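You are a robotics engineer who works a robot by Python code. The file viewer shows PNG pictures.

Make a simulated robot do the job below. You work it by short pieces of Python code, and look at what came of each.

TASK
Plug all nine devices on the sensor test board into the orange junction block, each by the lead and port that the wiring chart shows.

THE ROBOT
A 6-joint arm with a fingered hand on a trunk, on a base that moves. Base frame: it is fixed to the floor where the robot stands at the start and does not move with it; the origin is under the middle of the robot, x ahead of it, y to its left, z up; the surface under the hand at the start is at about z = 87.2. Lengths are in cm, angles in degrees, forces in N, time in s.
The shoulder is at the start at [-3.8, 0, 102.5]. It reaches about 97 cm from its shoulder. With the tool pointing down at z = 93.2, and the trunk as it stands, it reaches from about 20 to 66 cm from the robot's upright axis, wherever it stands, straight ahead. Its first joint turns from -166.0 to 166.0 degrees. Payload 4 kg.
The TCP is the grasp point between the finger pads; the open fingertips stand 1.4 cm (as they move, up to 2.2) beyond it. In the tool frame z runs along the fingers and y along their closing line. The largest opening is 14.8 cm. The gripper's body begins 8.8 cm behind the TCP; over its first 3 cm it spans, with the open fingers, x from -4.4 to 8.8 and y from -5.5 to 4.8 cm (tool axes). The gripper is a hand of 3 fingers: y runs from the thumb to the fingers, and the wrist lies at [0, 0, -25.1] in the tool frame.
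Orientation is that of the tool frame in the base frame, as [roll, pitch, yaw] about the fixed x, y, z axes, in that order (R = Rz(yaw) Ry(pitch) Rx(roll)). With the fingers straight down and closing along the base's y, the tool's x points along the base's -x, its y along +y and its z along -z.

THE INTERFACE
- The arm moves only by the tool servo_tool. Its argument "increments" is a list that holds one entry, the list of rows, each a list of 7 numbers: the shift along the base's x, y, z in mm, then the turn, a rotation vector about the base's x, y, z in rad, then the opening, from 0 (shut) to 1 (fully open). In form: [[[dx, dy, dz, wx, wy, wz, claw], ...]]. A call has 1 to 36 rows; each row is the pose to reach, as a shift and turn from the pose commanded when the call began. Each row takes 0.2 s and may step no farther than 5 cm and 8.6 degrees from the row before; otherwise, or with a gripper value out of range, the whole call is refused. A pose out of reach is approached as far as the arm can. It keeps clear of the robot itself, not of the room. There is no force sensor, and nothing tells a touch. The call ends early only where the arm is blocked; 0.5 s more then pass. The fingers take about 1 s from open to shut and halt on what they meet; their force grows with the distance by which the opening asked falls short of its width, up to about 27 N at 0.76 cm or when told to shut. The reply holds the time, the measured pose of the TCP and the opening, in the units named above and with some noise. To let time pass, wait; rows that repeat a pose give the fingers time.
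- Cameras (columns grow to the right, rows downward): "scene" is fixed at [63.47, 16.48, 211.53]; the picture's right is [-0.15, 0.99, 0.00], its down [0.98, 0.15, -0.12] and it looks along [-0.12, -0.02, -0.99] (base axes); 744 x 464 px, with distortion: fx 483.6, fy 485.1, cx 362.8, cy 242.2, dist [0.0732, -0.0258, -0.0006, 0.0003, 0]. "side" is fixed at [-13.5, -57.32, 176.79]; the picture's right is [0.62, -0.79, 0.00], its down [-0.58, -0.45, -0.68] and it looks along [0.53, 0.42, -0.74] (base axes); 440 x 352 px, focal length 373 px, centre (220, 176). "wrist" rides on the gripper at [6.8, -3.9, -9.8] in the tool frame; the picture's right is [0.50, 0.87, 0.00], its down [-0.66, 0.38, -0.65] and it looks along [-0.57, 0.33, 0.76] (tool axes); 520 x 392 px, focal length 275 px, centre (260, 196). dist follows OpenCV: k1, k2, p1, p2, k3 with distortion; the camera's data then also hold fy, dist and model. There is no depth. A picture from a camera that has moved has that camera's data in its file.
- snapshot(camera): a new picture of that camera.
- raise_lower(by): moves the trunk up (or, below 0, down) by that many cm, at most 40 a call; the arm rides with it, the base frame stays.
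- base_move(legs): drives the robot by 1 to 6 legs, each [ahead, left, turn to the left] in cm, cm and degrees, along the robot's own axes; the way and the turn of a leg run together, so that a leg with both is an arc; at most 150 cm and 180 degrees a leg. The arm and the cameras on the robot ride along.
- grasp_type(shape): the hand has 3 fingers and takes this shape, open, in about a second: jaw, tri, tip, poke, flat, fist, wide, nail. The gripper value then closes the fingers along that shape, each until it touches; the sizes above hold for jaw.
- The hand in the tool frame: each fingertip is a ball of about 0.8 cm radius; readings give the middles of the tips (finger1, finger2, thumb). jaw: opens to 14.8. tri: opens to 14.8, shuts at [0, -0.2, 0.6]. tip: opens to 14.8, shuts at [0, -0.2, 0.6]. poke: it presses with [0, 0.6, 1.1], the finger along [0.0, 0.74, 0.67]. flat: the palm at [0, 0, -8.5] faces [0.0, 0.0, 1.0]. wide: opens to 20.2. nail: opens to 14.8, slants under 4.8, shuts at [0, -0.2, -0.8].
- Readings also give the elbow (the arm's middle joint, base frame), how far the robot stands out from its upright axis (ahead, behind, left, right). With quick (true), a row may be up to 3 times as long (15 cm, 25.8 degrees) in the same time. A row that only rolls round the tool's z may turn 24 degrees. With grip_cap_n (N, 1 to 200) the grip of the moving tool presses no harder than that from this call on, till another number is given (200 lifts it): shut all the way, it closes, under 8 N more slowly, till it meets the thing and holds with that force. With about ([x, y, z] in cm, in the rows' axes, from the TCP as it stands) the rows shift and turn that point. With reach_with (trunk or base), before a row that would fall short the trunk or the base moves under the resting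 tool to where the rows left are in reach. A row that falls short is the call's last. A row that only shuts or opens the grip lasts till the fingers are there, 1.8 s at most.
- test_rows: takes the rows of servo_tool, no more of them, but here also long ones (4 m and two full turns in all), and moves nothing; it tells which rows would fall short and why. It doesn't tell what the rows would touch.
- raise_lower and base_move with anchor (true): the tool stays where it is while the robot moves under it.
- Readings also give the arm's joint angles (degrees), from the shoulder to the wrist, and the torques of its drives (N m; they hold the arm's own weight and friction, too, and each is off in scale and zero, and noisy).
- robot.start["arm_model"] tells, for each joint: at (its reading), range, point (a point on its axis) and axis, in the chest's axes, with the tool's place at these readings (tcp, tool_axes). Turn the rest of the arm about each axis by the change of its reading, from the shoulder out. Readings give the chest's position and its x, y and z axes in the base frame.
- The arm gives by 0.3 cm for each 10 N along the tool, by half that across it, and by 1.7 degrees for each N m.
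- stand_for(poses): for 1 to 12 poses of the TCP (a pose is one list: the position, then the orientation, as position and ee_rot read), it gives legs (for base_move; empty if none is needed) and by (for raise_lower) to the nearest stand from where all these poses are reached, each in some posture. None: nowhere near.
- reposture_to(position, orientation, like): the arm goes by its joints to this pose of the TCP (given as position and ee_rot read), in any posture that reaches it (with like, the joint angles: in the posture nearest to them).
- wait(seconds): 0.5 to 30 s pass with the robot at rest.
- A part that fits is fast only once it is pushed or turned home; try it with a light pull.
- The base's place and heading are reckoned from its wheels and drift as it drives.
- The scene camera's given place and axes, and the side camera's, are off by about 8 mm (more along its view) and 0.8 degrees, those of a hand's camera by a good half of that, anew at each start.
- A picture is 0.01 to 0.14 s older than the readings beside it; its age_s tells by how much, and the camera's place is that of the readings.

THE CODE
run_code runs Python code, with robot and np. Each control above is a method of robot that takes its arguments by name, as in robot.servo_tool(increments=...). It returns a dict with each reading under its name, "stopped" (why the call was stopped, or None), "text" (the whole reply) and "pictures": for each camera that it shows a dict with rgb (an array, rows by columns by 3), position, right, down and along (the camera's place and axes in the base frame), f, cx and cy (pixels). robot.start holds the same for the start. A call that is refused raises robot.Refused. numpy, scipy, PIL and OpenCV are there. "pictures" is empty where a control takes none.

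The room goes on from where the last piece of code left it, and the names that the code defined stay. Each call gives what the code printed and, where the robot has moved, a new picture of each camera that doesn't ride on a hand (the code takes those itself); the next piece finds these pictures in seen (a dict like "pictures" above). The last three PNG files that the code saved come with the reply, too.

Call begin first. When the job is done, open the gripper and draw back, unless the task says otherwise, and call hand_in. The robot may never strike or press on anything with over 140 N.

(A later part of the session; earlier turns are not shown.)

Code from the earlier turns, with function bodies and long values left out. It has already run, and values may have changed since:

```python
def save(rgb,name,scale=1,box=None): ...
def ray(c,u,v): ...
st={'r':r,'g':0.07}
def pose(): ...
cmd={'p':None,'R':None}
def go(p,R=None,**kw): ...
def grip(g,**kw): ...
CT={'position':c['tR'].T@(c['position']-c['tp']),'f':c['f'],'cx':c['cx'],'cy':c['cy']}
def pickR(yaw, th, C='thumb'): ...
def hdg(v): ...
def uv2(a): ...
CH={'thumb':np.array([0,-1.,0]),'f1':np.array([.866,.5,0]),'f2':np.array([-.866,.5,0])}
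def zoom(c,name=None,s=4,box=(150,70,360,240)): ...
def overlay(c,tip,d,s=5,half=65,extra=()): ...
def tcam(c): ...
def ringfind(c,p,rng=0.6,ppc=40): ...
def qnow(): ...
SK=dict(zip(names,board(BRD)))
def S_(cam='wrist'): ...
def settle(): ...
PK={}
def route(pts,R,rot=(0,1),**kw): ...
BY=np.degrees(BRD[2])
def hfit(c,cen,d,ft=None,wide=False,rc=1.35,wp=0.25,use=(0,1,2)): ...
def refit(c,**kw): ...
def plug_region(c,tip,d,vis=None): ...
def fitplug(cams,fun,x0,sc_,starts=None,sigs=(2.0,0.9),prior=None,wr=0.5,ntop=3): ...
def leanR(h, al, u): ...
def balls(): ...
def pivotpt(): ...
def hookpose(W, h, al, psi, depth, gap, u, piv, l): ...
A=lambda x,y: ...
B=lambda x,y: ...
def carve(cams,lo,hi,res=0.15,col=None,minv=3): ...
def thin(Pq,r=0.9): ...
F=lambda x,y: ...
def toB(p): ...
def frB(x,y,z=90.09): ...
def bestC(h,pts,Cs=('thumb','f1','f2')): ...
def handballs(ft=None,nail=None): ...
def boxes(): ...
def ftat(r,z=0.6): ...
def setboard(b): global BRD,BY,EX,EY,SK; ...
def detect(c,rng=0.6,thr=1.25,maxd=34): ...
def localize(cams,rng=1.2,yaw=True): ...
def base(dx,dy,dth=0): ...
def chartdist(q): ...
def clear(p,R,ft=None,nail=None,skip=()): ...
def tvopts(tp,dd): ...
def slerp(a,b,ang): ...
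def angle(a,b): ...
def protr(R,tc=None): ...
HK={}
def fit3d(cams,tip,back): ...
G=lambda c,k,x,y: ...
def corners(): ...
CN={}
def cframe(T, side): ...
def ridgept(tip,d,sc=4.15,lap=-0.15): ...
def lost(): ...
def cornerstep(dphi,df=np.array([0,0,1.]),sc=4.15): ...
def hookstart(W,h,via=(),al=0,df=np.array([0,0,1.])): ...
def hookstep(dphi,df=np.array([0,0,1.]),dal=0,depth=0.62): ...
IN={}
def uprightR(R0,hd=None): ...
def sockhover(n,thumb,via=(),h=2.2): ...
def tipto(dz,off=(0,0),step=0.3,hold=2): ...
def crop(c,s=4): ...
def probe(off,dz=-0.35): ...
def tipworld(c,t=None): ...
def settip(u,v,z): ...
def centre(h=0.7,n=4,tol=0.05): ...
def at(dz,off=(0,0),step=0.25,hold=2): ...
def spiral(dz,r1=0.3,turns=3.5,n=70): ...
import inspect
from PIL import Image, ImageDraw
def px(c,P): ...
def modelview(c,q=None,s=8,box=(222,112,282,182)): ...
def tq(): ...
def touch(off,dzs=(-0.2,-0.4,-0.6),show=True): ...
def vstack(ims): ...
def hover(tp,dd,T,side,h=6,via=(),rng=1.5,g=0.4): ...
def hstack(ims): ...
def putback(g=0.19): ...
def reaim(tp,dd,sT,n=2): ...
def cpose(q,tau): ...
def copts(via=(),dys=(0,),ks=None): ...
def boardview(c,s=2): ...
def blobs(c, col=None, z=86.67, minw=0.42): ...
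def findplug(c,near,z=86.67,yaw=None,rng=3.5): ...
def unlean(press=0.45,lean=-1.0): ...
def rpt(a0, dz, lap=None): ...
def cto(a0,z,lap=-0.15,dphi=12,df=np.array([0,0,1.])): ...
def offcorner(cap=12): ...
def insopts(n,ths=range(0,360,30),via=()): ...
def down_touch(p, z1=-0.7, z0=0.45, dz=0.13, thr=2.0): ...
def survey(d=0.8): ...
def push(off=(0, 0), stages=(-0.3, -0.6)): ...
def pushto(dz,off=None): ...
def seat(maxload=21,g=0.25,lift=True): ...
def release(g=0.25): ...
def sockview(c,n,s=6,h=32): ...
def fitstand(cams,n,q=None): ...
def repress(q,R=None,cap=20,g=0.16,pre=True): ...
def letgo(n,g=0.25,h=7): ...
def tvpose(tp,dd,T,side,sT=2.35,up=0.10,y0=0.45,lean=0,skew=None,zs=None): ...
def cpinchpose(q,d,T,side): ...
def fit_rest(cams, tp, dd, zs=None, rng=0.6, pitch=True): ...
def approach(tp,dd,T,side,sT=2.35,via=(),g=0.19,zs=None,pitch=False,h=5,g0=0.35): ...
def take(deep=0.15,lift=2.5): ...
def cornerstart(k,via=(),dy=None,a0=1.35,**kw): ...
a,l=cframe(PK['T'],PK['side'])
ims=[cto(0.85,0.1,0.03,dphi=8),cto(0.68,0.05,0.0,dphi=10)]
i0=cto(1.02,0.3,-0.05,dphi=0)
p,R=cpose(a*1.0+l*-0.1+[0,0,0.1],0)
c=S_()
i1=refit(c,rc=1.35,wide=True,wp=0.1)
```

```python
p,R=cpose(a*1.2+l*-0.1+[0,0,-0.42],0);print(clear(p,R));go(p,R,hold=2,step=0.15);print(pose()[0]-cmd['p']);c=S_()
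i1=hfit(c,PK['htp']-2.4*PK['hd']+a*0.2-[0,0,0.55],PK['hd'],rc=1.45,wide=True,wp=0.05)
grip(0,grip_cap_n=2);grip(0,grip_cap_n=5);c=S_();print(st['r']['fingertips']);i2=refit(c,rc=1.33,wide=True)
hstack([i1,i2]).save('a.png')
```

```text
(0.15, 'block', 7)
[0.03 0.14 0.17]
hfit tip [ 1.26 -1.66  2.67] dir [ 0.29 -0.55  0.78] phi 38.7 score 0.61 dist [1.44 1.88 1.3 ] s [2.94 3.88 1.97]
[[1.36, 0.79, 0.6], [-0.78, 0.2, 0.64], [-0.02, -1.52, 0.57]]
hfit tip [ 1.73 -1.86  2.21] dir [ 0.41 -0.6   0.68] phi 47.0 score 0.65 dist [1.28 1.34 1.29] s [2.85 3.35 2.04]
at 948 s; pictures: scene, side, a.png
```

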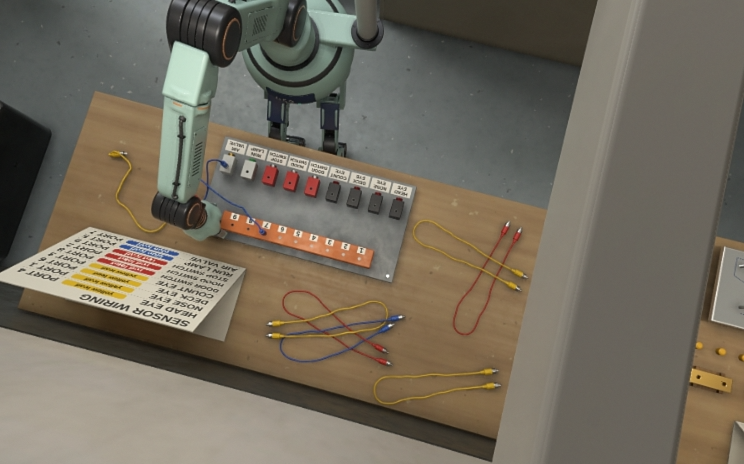

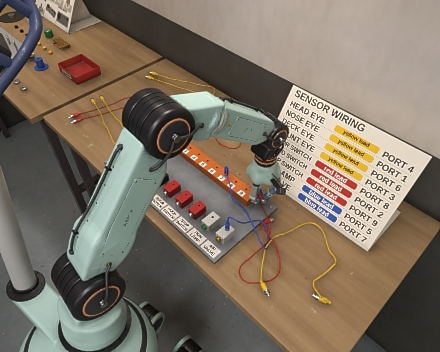

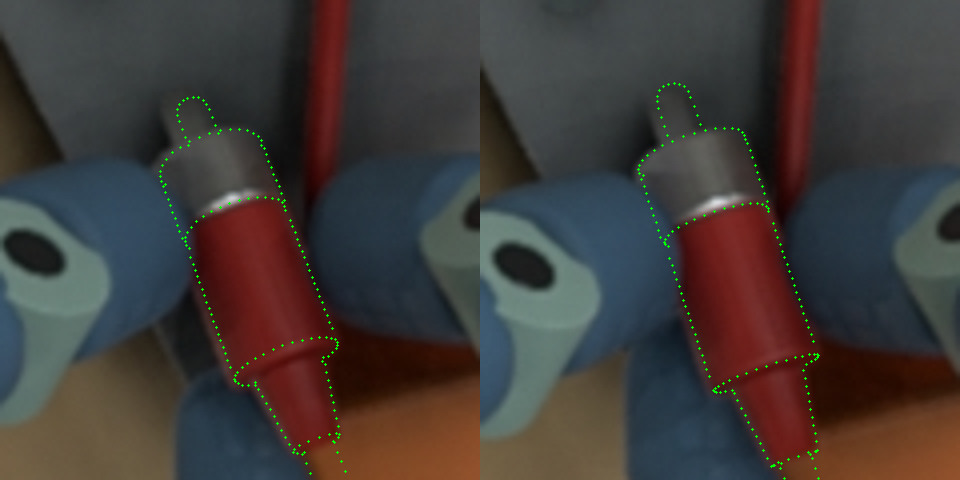

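```python
i0=offcorner(cap=8);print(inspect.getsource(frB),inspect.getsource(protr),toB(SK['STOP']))
go(cmd['p']+[0,0,4],step=1.5)
W=frB(-15,toB(SK['STOP'])[1]+1.5);i1=hookstart(W,BY-90,via=[[42,-20,99]]);print(qnow())
hstack([i0,i1,boardview(HK['c'],2).crop((200,100,840,580))]).save('a.png')
```

```text
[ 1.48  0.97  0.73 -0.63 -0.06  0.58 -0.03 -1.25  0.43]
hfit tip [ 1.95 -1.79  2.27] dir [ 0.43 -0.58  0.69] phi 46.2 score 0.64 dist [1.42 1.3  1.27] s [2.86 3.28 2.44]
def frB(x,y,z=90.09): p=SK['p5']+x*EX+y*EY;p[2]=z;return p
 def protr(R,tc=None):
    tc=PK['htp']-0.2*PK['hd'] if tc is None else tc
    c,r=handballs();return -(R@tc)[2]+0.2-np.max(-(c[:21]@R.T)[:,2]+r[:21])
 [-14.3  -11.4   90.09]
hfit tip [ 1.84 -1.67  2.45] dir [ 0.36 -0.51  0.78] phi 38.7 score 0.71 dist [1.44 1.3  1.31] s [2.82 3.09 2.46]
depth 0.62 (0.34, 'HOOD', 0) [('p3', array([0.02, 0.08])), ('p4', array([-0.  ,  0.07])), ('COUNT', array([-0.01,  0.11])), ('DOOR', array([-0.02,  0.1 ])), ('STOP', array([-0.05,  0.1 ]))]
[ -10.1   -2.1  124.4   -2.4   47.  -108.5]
at 957 s; pictures: scene, side, a.png
```

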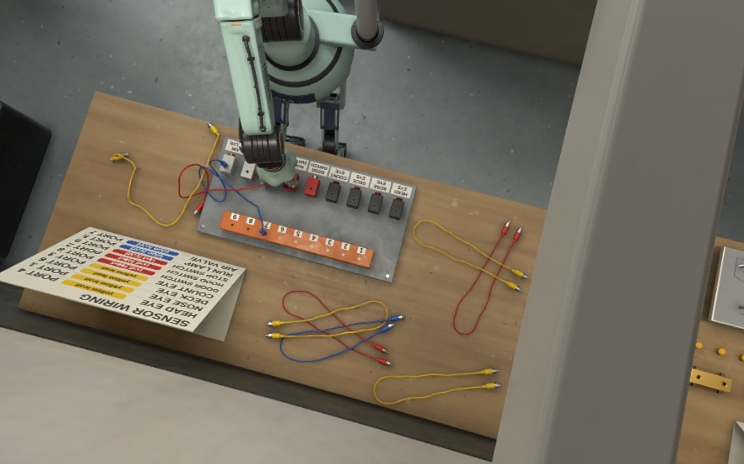

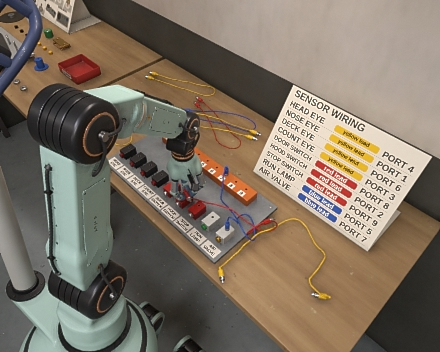

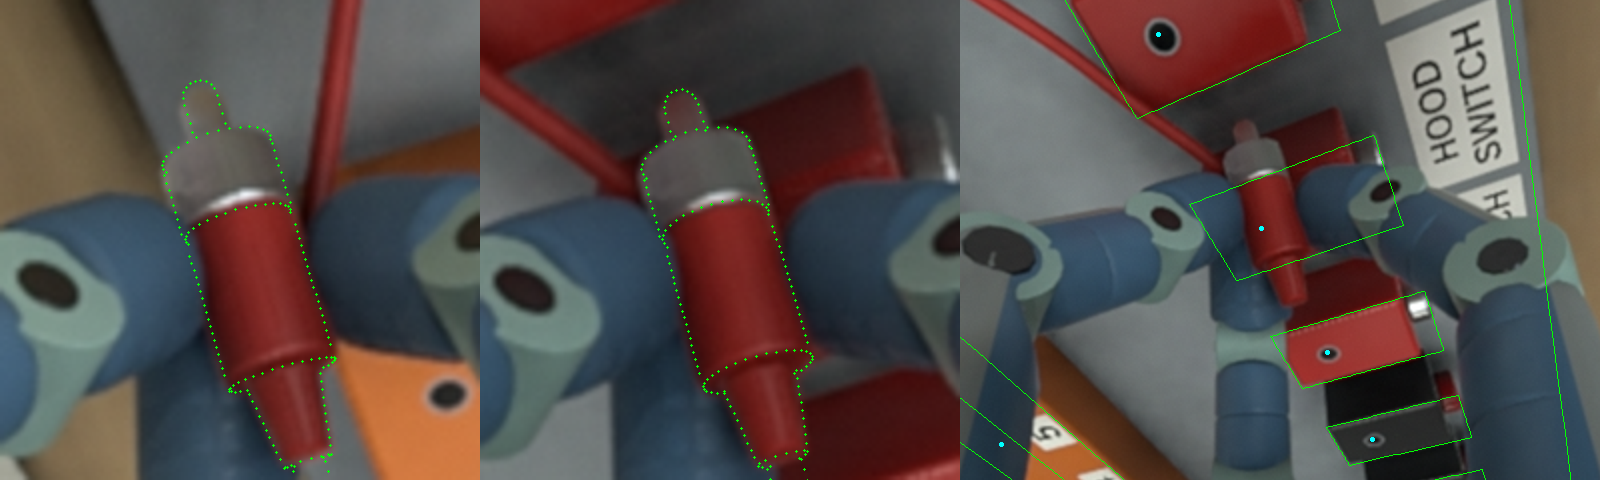

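```python
go(HK['p'],HK['R'],step=0.4,hold=1);grip(0,grip_cap_n=3)
df=np.array([0.08,-0.05,0.99]);df/=np.linalg.norm(df)
ims=[hookstep(10,df),hookstep(10,df)];hstack([np.asarray(m)[40:,60:420] for m in ims]).save('a.png')
```

```text
hfit tip [ 1.44 -1.24  2.79] dir [ 0.2  -0.35  0.92] phi 23.6 score 0.61 dist [1.44 1.43 1.47] s [2.65 2.78 2.34]
   al 0 dep 0.62 tip to wall 0.28 below top 0.63 world dir [ 0.01 -0.39 -0.92] err [0.14 0.08 0.07] [[1.48, 0.97, 0.73], [-0.48, -0.12, 0.6], [-0.03, -1.46, 0.47]]
hfit tip [ 0.64 -0.29  2.44] dir [-0.31  0.19  0.93] phi 21.3 score 0.54 dist [1.61 1.69 1.51] s [1.61 1.31 1.84]
   al 0 dep 0.62 tip to wall 0.90 below top 0.08 world dir [ 0.18  0.32 -0.93] err [-0.04  0.18  0.05] [[1.48, 0.97, 0.73], [-0.44, -0.02, 0.61], [-0.03, -1.46, 0.47]]
at 962 s; pictures: scene, side, a.png
```

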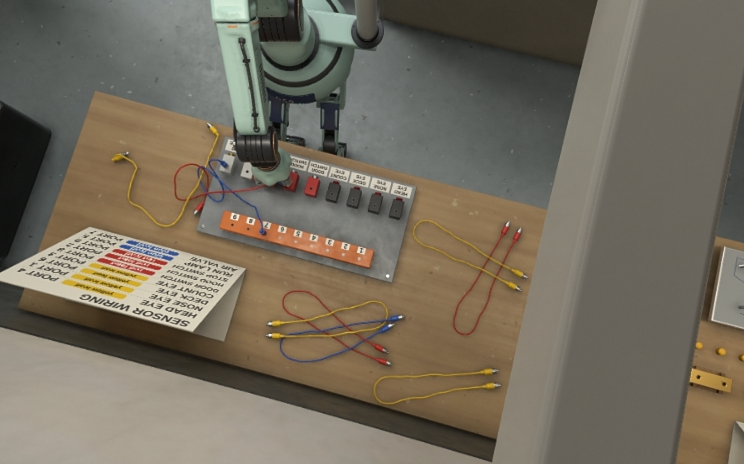

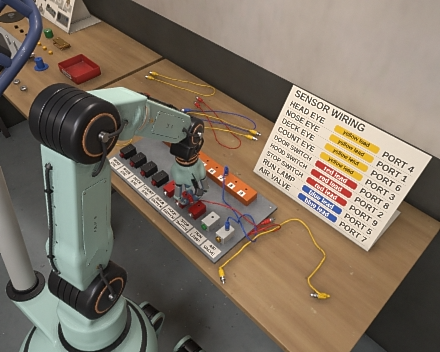

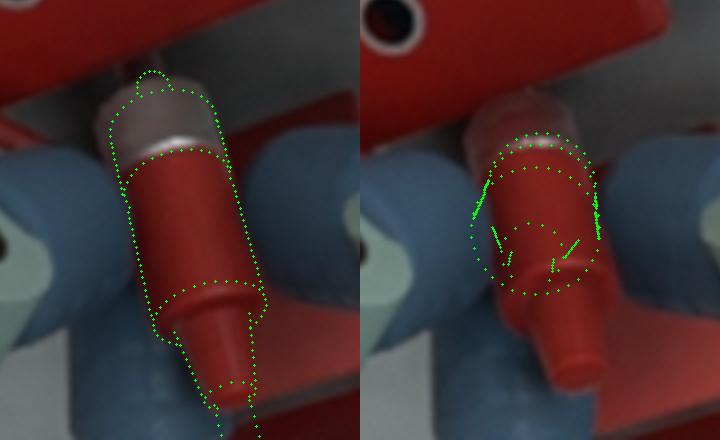

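```python
grip(0,grip_cap_n=6);go(cmd['p']+uv2(BY+90)*0.4,step=0.2);go(cmd['p']+[0,0,3],step=0.6);print(st['r']['fingertips'])
go(cmd['p']+[5,3,0.5],hold=1);c=S_()
d0=np.array([0.17,-0.28,0.94]);i1=hfit(c,np.array([1.3,-1.1,2.9])-2.4*d0,d0,rc=1.4,wide=True,use=(0,2))
hstack([i1,zoom(c,s=2,box=(130,60,400,300))]).save('a.png');print(st['r']['fingertips'])
```

```text
[[1.18, 0.78, 0.56], [-0.25, -0.09, 0.5], [-0.01, -1.28, 0.51]]
hfit tip [ 1.69 -1.35  2.72] dir [ 0.16 -0.27  0.95] phi 18.1 score 0.71 dist [1.47 1.58 1.43] s [2.7  2.72 2.39]
[[1.18, 0.78, 0.56], [-0.22, -0.18, 0.51], [-0.01, -1.28, 0.51]]
at 967 s; pictures: scene, side, a.png
```

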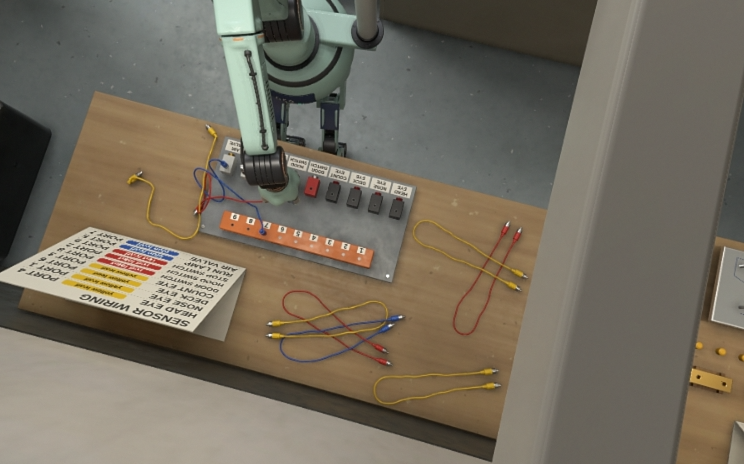

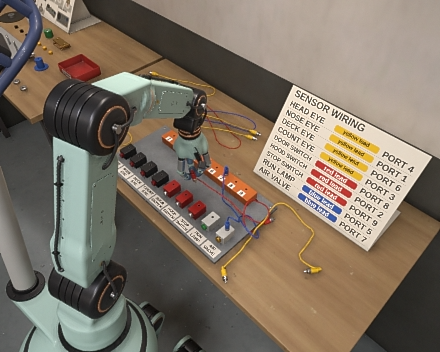

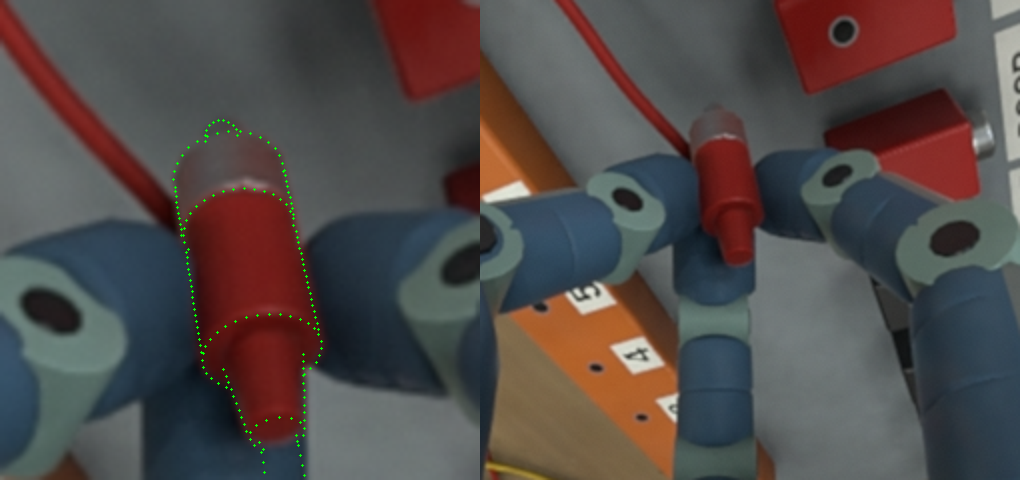

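```python
K=frB(-12.8,toB(SK['STOP'])[1]+1.5);b=uv2(BY+45);cdir=np.array([0.866,-0.5,0]);Rst=leanR(BY+225,0,cdir[:2])
def stp(d,z): return np.r_[(K+b*d)[:2],z]
print([clear(stp(d,90.1),Rst,ftat(1.65)) for d in (2,1.4,0.7)])
route([stp(3.3,93.5)],Rst,step=1.0);go(stp(3.1,90.4),step=0.5,hold=1);c=S_();i0=refit(c,rc=1.4,use=(0,2));print(st['r']['fingertips'])
go(stp(2.05,90.35),step=0.15,hold=2);c=S_();print(pose()[0]-cmd['p'],st['r']['fingertips'])
hstack([i0,zoom(c,s=4,box=(190,95,310,215)),boardview(c,2).crop((300,100,740,580))]).save('a.png')
```

```text
[(-0.19, 'HOOD', 1), (0.22, 'HOOD', 1), (0.12, 'STOP', 14)]
hfit tip [ 2.3  -1.1   2.65] dir [ 0.33 -0.09  0.94] phi 19.8 score 0.69 dist [1.58 1.95 1.54] s [2.61 2.98 2.75]
[[0.87, 0.58, 0.53], [-0.42, -0.26, 0.5], [-0.01, -1.28, 0.51]]
[0.08 0.15 0.13] [[0.81, 0.61, 0.39], [-0.42, -0.26, 0.5], [-0.01, -1.28, 0.51]]
at 974 s; pictures: scene, side, a.png
```

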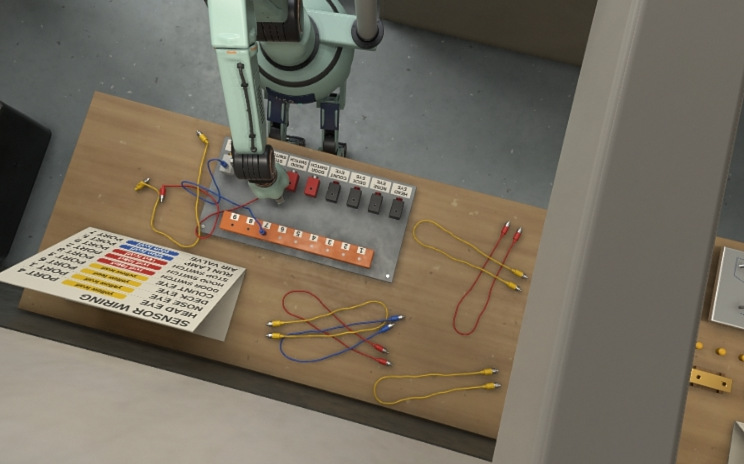

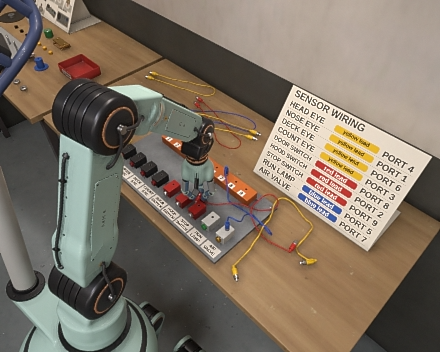

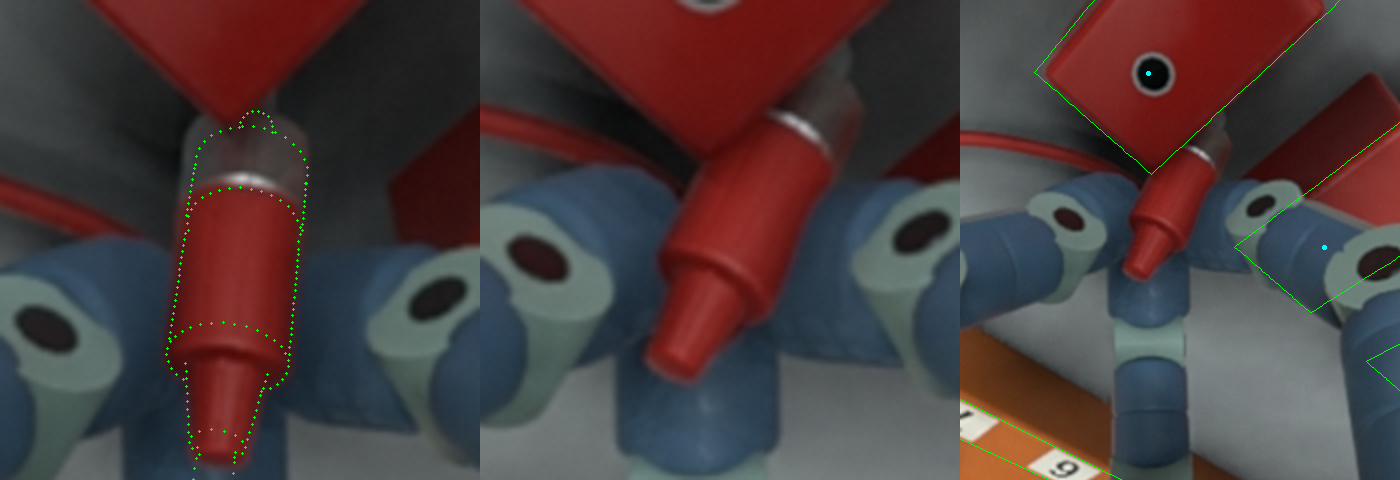

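```python
go(stp(3.1,90.5),step=0.2);grip(0,grip_cap_n=15);go(stp(3.3,94),step=0.6,hold=2);c=S_();print(st['r']['fingertips'])
def hfree(c,t0,d0,n=600,sp=0.3,sd=0.25):
    k=tcam(c);d0=np.array(d0,float);d0/=np.linalg.norm(d0);e1=np.cross(d0,[0,1.,0]);e1/=np.linalg.norm(e1);e2=np.cross(d0,e1)
    def fun(x):
        dd=d0+e1*x[3]/3+e2*x[4]/3;dd/=np.linalg.norm(dd);return x[:3]+2.4*dd,dd
    rg=np.random.default_rng(1);starts=[np.zeros(5)]+[np.r_[rg.normal(0,sp,3),rg.normal(0,sd*3,2)] for i in range(n)]
    x,s=fitplug([k],fun,np.r_[np.array(t0)-2.4*d0,0,0],[0.12]*5,starts,sigs=(1.6,1.0,0.8),ntop=5)
    tp,dd=fun(x);PK.update(htp=tp,hd=dd);print('free fit',tp,dd,'phi %.1f score %.2f'%(np.degrees(np.arccos(dd[2])),s));return overlay(k,tp,dd,s=4,half=60)
i1=hfree(c,[2.4,-0.8,2.6],[0.35,0.05,0.93]);hstack([i1,zoom(c,s=2,box=(130,60,400,300))]).save('a.png')
```

```text
[[1.13, 0.58, 0.66], [-0.39, 0.35, 0.73], [-0.08, -0.64, 0.68]]
free fit [ 3.32 -1.23  2.69] [ 0.48 -0.1   0.87] phi 29.3 score 0.76
at 978 s; pictures: scene, side, a.png
```

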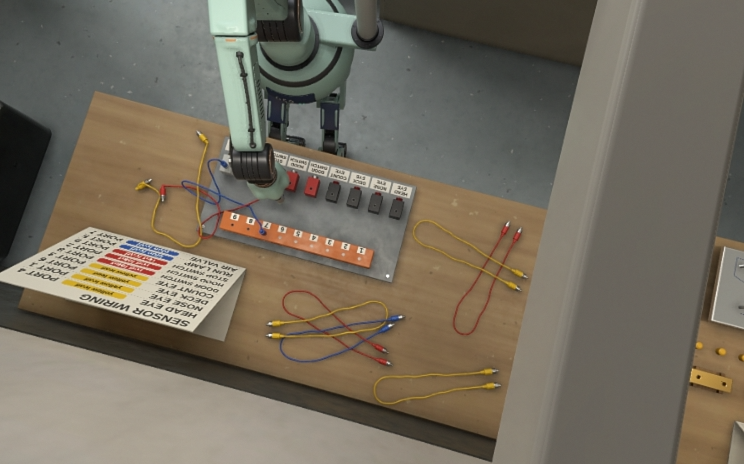

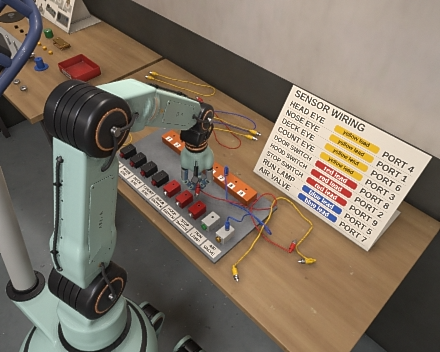

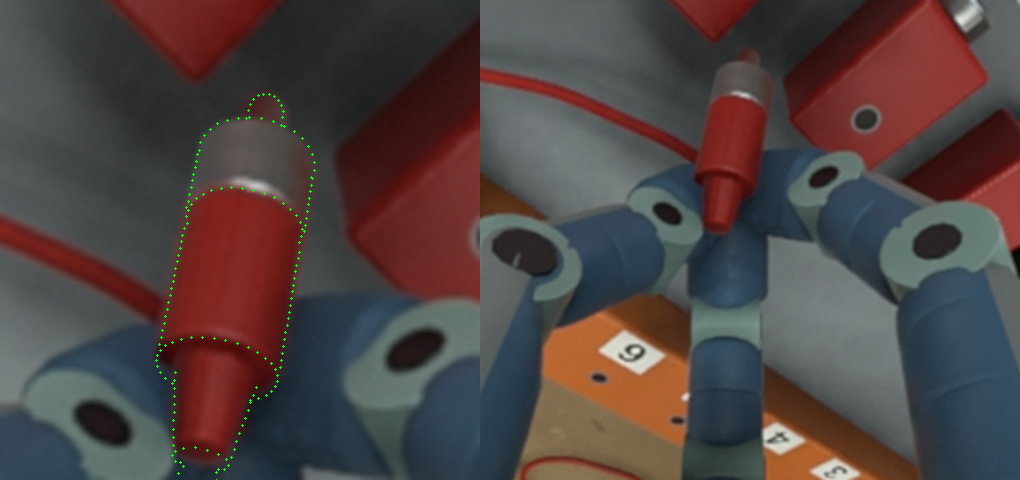

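```python
print(hdg(cmd['R']@CH['thumb']));insopts('STOP',via=[cmd['p']+[0,0,3]])
```

```text
-82.38747221491212
0 cam hdg -60 (1.25, 'STOP', 0) (-278, array([ 15.,  -1., 119.,  31.,  69., 149.]))
30 cam hdg -30 (1.25, 'STOP', 0) (-248, array([ 10.,   5., 111.,  20.,  78., 131.]))
60 cam hdg 0 (1.25, 'STOP', 0) (-218, array([  3.,   9., 105.,   8.,  84., 114.]))
90 cam hdg 30 (1.26, 'STOP', 0) (-188, array([ -4.,   9., 104.,  -5.,  85.,  95.]))
120 cam hdg 60 (1.27, 'STOP', 0) (-158, array([-11.,   7., 107., -17.,  81.,  78.]))
150 cam hdg 90 (1.25, 'STOP', 0) (-128, array([-17.,   3., 114., -28.,  73.,  60.]))
180 cam hdg 120 (1.26, 'STOP', 0) (-98, array([-21.,  -4., 124., -38.,  61.,  42.]))
210 cam hdg 150 (1.27, 'STOP', 0) (-68, array([-20., -11., 133., -45.,  46.,  20.]))
240 cam hdg -180 (1.25, 'STOP', 0) (-38, array([-12., -18., 139., -38.,  27., -18.]))
270 cam hdg -150 (1.26, 'STOP', 0) (-8, array([   1.,  -20.,  141.,   18.,   21., -107.]))
300 cam hdg -120 (1.27, 'STOP', 0) (22, array([  12.,  -15.,  137.,   44.,   38., -165.]))
330 cam hdg -90 (1.25, 'STOP', 0) (-308, array([ 16.,  -8., 128.,  40.,  56., 168.]))
at 978 s; pictures: none, as the robot has not moved
```

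```python
R=uprightR(pickR(205,0));p=SK['STOP']-R@PK['htp']
route([cmd['p']+[0,0,2],p+[0,0,2.5]],R,step=1.0,astep=5);go(p+[0,0,1.6],R,hold=2,step=0.5);settle();c=S_()
i1=hfree(c,PK['htp'],PK['hd'],n=200,sp=0.2,sd=0.1);q,s=ringfind(c,SK['STOP'],0.7);print(q-SK['STOP'],s,R@PK['hd'])
IN.clear();IN.update(n='STOP',q=q,qs=q,R=uprightR(R),c=c)
hstack([i1,boardview(c,2).crop((300,0,780,480))]).save('a.png')
```

```text
free fit [ 3.19 -1.32  2.54] [ 0.4  -0.09  0.91] phi 24.1 score 0.69
[0.04 0.15 0.  ] 1.6532254219055176 [ 0.05 -0.07 -1.  ]
at 985 s; pictures: scene, side, a.png
```

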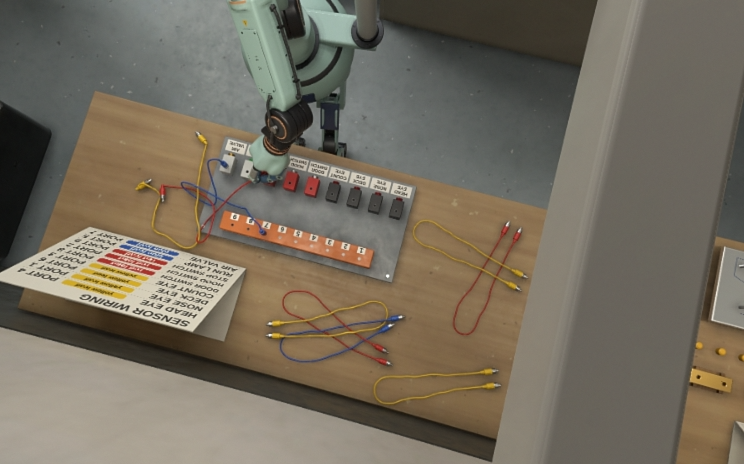

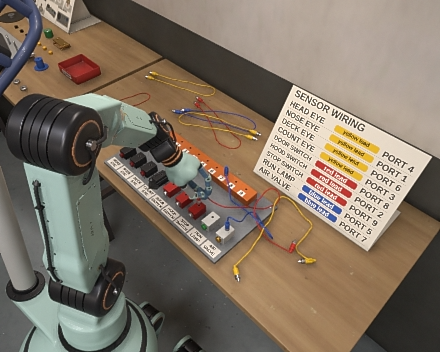

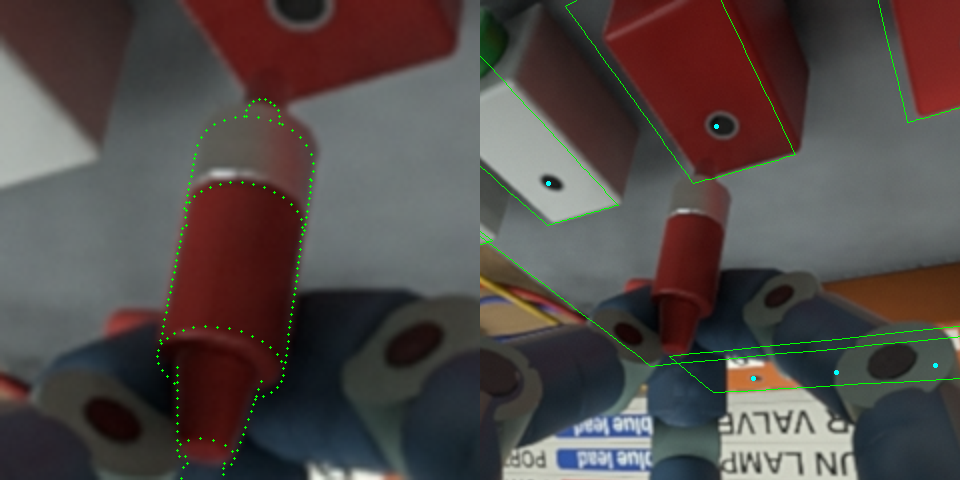

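```python
def hpin(c,uv,t0,d0,n=300,w=0.02):
    k=tcam(c);d0=np.array(d0,float);d0/=np.linalg.norm(d0);e1=np.cross(d0,[0,1.,0]);e1/=np.linalg.norm(e1);e2=np.cross(d0,e1)
    def fun(x):
        dd=d0+e1*x[3]/3+e2*x[4]/3;dd/=np.linalg.norm(dd);return x[:3]+2.4*dd,dd
    def prior(x):
        tp,dd=fun(x);return w*np.sum((px(CT,tp-0.25*dd)-uv)**2)
    rg=np.random.default_rng(1);starts=[np.zeros(5)]+[np.r_[rg.normal(0,0.2,3),rg.normal(0,0.3,2)] for i in range(n)]
    x,s=fitplug([k],fun,np.r_[np.array(t0)-2.4*d0,0,0],[0.12]*5,starts,sigs=(1.6,1.0,0.8),ntop=4,prior=prior)
    tp,dd=fun(x);PK.update(htp=tp,hd=dd);print('pin fit',tp,dd,'phi %.1f score %.2f'%(np.degrees(np.arccos(dd[2])),s));return overlay(k,tp,dd,s=4,half=60)
u0=px(CT,PK['htp']-2.4*PK['hd']);print(u0)
def zoomg(c,box,s=8):
    im=Image.fromarray(c['rgb']).crop(box).resize(((box[2]-box[0])*s,(box[3]-box[1])*s),Image.BICUBIC)
    a=np.asarray(im).astype(float);a=np.clip(a/np.percentile(a,99.7),0,1)**0.8*255;im=Image.fromarray(a.astype(np.uint8));d=ImageDraw.Draw(im)
    for x in range(-(-box[0]//10)*10,box[2],10): d.line([((x+.5-box[0])*s,0),((x+.5-box[0])*s,8)],fill=(255,255,0));d.text(((x+.5-box[0])*s+2,8),str(x),fill=(255,255,0))
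    for y in range(-(-box[1]//10)*10,box[3],10): d.line([(0,(y+.5-box[1])*s),(8,(y+.5-box[1])*s)],fill=(255,255,0));d.text((10,(y+.5-box[1])*s-5),str(y),fill=(255,255,0))
    return im
zoomg(c,(225,50,295,130),7).save('a.png')
```

```text
[254.65 129.22]
at 985 s; pictures: a.png
```

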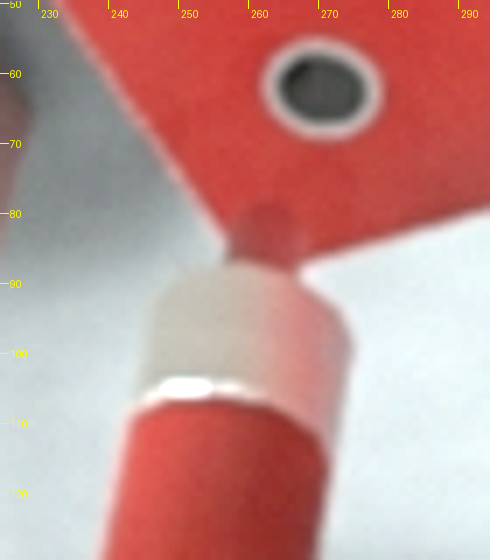

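```python
i0=hpin(c,np.array([262.5,84]),[3.45,-1.4,2.5],[0.52,-0.12,0.85])
R=uprightR(cmd['R']);IN['R']=R;tc=PK['htp']-0.25*PK['hd'];rayd=tc-CT['position'];rayd/=np.linalg.norm(rayd);rw=R@rayd;print(rw,clear(IN['q']-[0,0,0.9]-R@PK['htp'],R))
tgt=IN['q']+[0,0,0.12]
p=tgt-rw*1.0-R@tc;go(p+[0,0,0.6],R,step=0.4,astep=3);go(p,R,step=0.3,hold=2);settle();c=S_()
print(px(c,tgt),px(CT,tc));hstack([i0,zoomg(c,(225,55,295,125),7)]).save('a.png');cref=c
```

```text
pin fit [ 3.52 -1.42  2.68] [ 0.58 -0.15  0.8 ] phi 36.6 score 0.63
[ 0.59 -0.56 -0.58] (1.62, 'STOP', 0)
[260.32  86.98] [262.43  84.2 ]
at 988 s; pictures: scene, side, a.png
```

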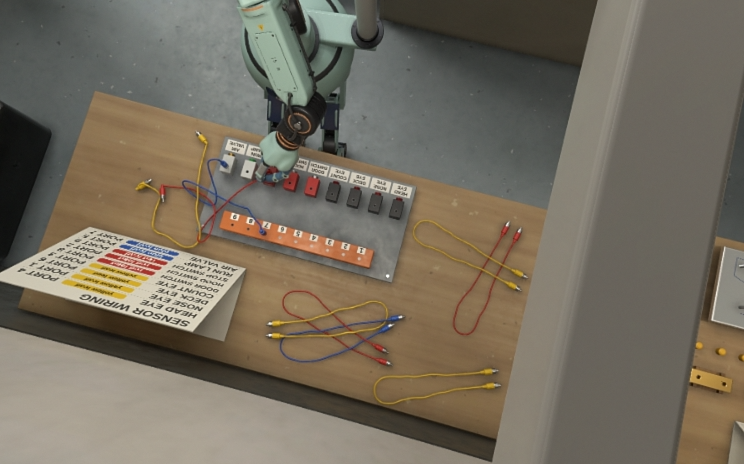

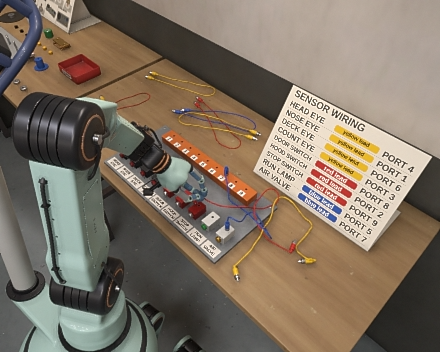

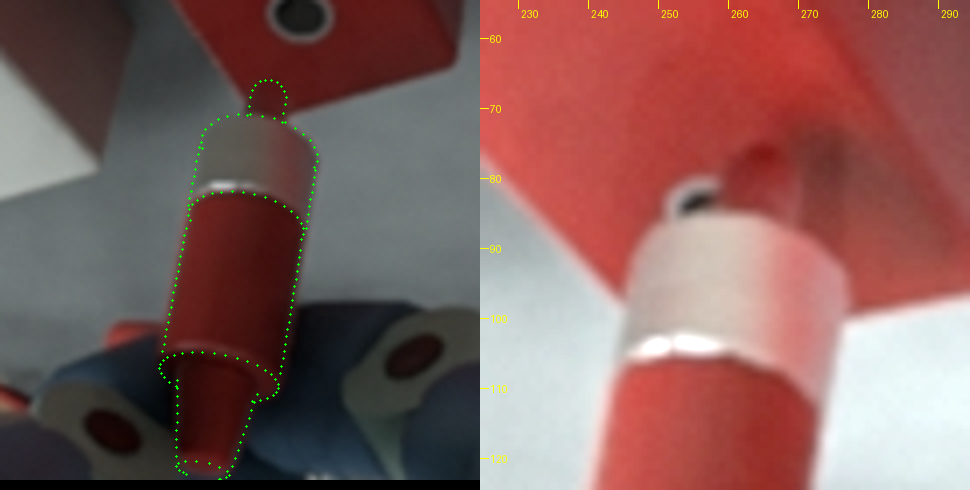

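```python
go(cmd['p']-0.24*c['right']+0.3*c['down'],step=0.2,hold=2);ims=[]
rw=ray(c,264.5,81)[1]
for k in range(3):
    settle();c=S_();ims.append(zoomg(c,(235,60,290,115),6));print(tq())
    if k<2: go(cmd['p']+rw*0.35,step=0.15,hold=2)
hstack(ims).save('a.png')
```

```text
(-10.17, -2.98)
(-10.23, -1.83)
(-11.14, -2.4)
at 996 s; pictures: scene, side, a.png
```

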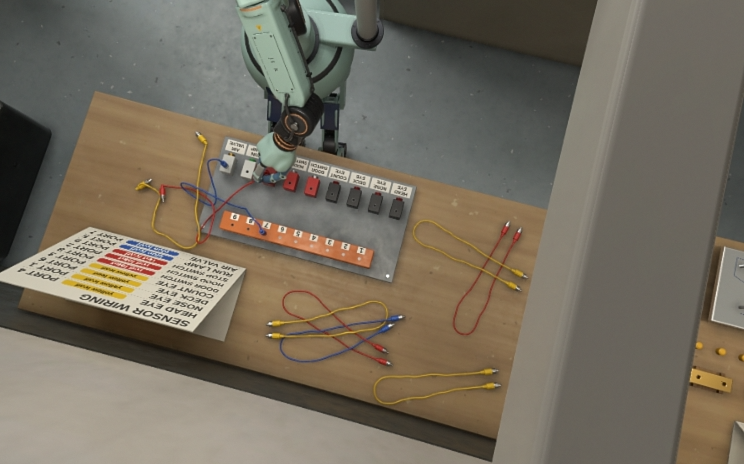

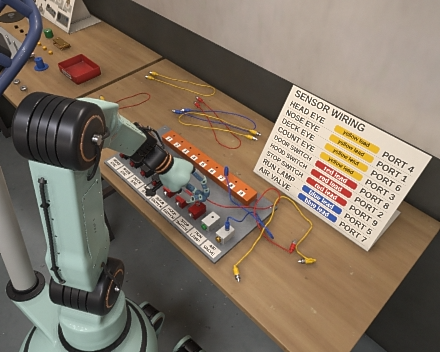

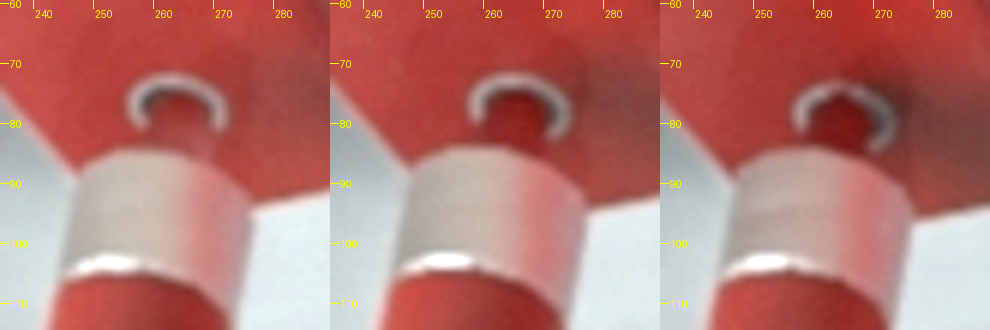

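```python
ims=[]
for k in range(3):
    go(cmd['p']+rw*0.2+(c['down']*0.04 if k==0 else 0),step=0.1,hold=2);settle();c=S_();ims.append(zoomg(c,(235,60,290,150),5));print(tq(),tipworld(c)-IN['q'])
hstack(ims).save('a.png')
```

```text
(-11.3, -2.25) [-0.15  0.12  0.26]
(-11.4, -2.25) [-0.19 -0.06  0.13]
(-11.12, -2.28) [-0.02 -0.09 -0.03]
at 1000 s; pictures: scene, side, a.png
```

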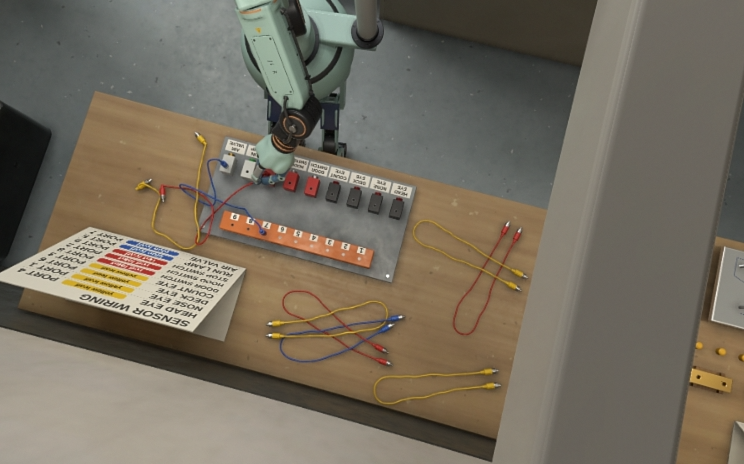

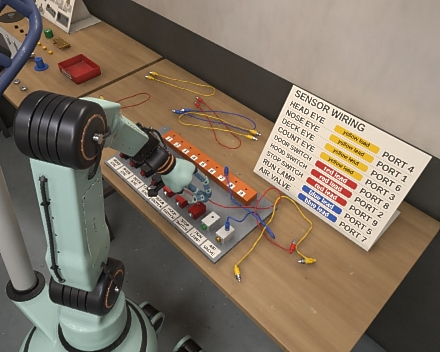

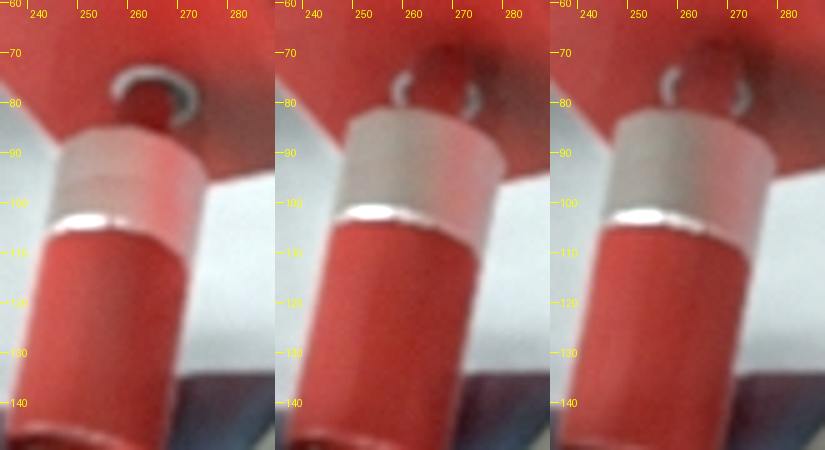

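```python
ims=[];pc=cmd['p'].copy()
go(pc+[0,0,0.3],step=0.1,hold=2);settle();c=S_();ims.append(zoomg(c,(235,55,290,145),5))
go(pc+[0,0,0.8],step=0.1,hold=2);settle();c=S_();ims.append(zoomg(c,(235,55,290,145),5));print(st['r']['fingertips'])
hstack(ims+[zoom(c,s=2,box=(130,20,400,245))]).save('a.png')
```

```text
[[1.02, 0.53, 0.7], [-0.35, 0.28, 0.66], [0.08, -0.45, 0.66]]
at 1004 s; pictures: scene, side, a.png
```

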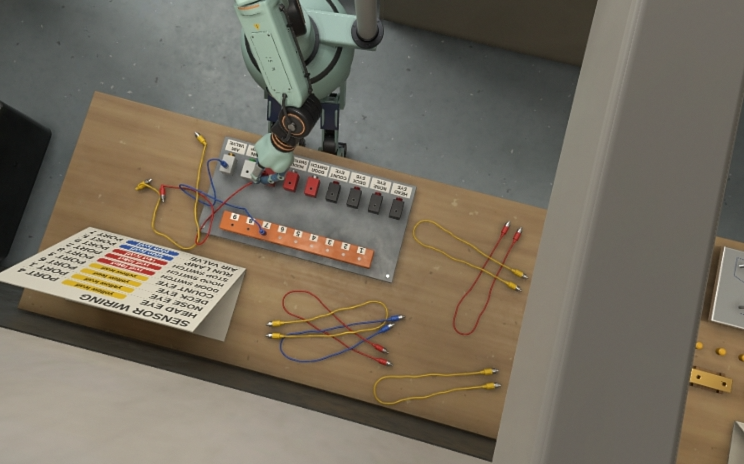

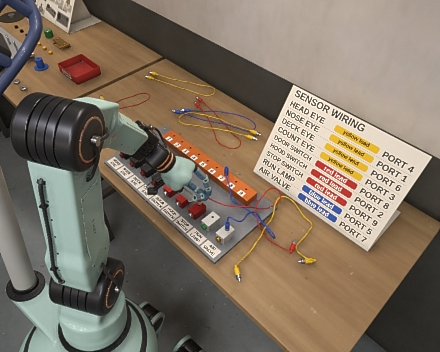

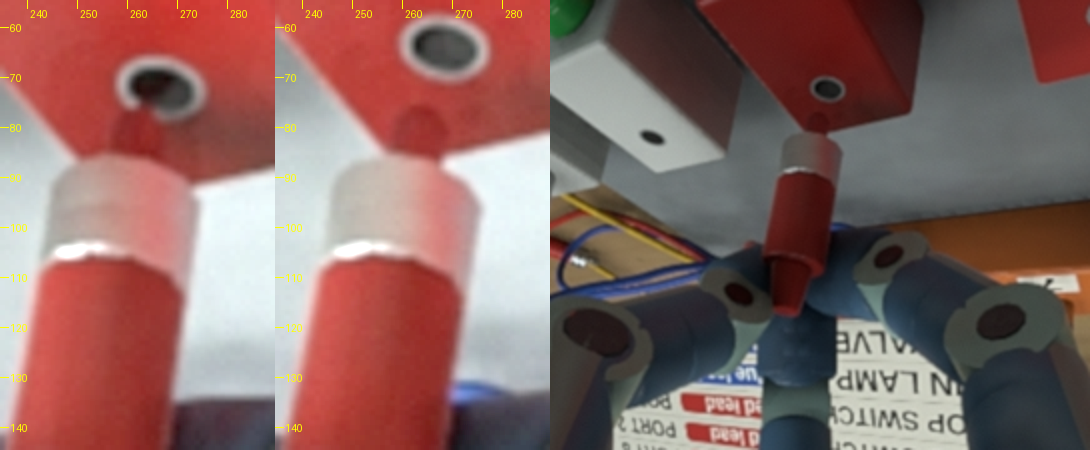

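```python
go(cmd['p']+[0,0,5],step=0.8);Rv=pickR(-60,0);route([[40,-20,102],[42,-30,104]],Rv,step=1.5,astep=6);settle();c=S_()
save(zoom(c,s=2,box=(0,0,520,392)),'a.png');save(zoom(S_('side'),s=4,box=(185,150,355,310)),'b.png')
```

```text
at 1011 s; pictures: scene, side, a.png, b.png
```

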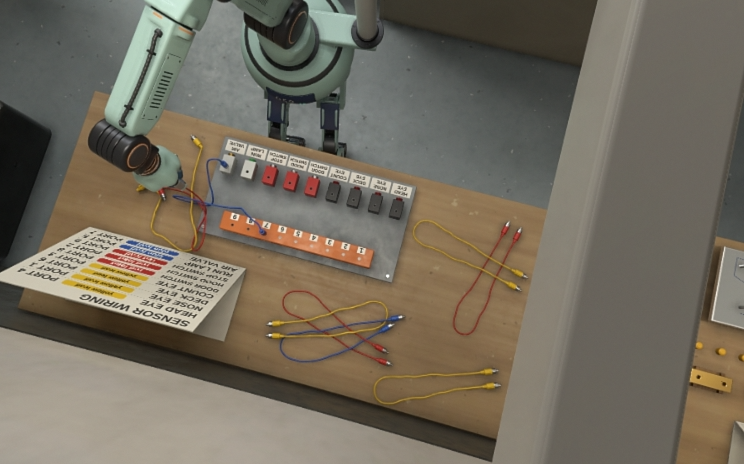

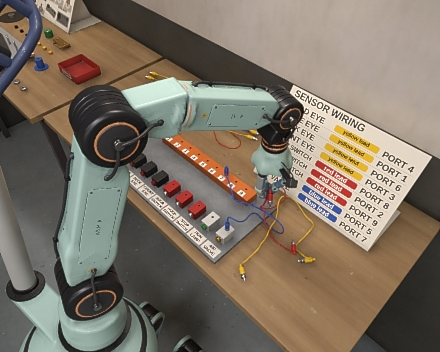

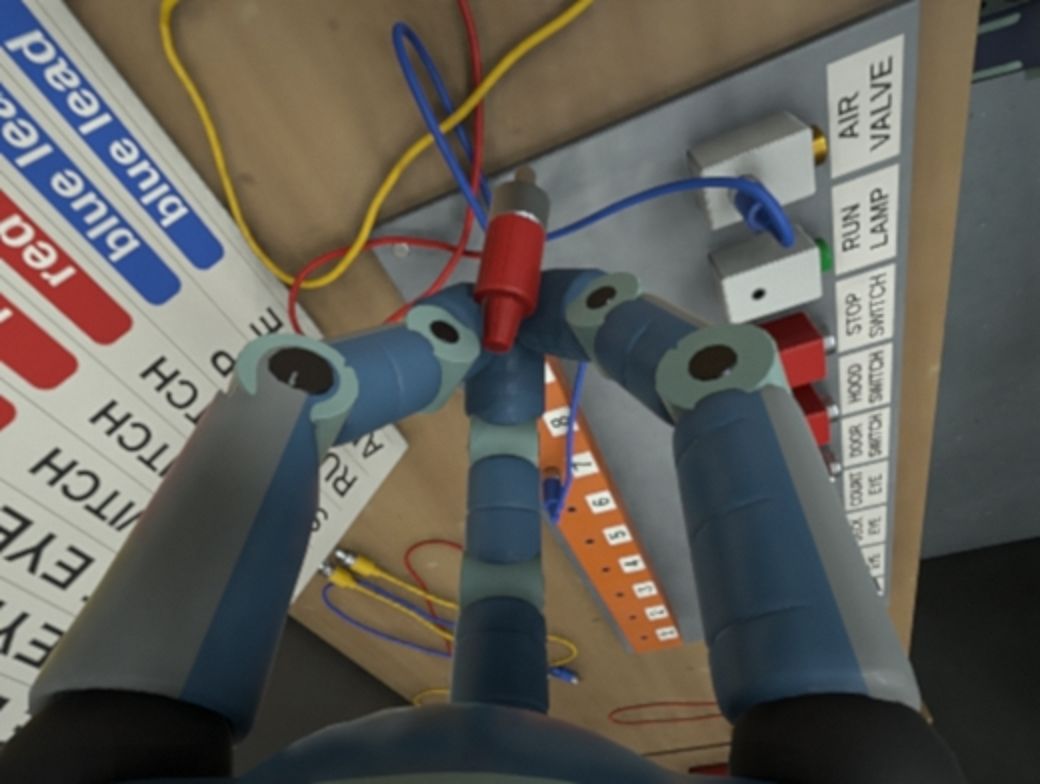

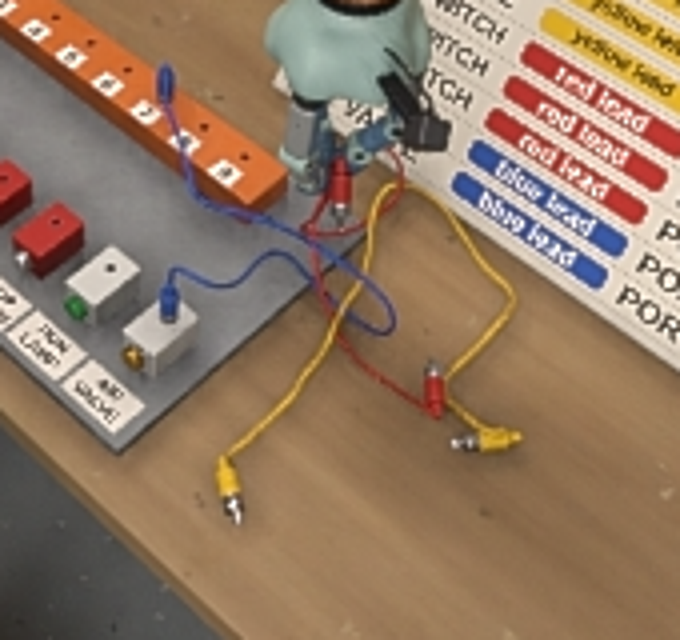

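```python
Rl=leanR(-90,35,cdir[:2]);print(Rl@PK['hd'],Rl@PK['htp'])
pl=np.array([46,-46.5,87.4]);print(clear(pl,Rl),clear(pl+[0,0,1],Rl))
route([[44,-42,102],pl+[0,-1.5,6]],Rl,step=1.5,astep=6)
go(pl+[0,-1.5,3.6],step=0.5);go(pl+[0,0,1.6],step=0.25,hold=1);c1=S_();go(pl+[0,1,0.15],step=0.25,hold=2);c2=S_();print(pose()[0]-cmd['p'])
hstack([zoom(k,s=2,box=(130,0,400,245)) for k in (c1,c2)]).save('a.png')
```

```text
[-0.16 -0.01 -0.99] [-0.53 -1.54 -4.35]
(-0.42, 'table', 0) (0.58, 'table', 0)
[-0.06 -0.16  0.26]
at 1034 s; pictures: scene, side, a.png
```

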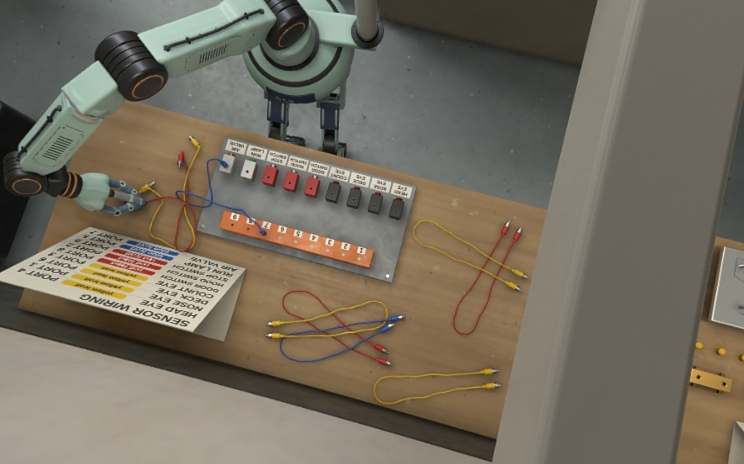

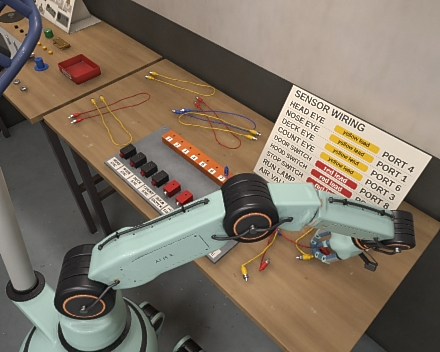

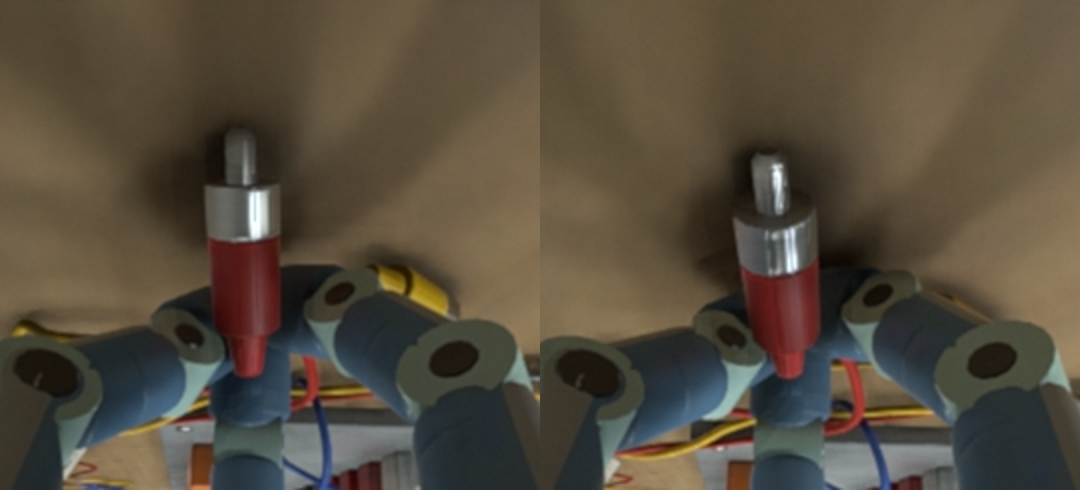

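```python
grip(0.15);go(cmd['p']+[0,-1.5,5],step=0.8);route([[40,-44,103]],pickR(-60,0),g=0.8,step=2);go(cmd['p']+[0,-3,0],hold=1);settle();c=S_()
save(zoom(c,s=2,box=(0,0,520,392)),'a.png');save(zoom(S_('side'),s=4,box=(195,160,365,320)),'b.png')
```

```text
at 1051 s; pictures: scene, side, a.png, b.png
```

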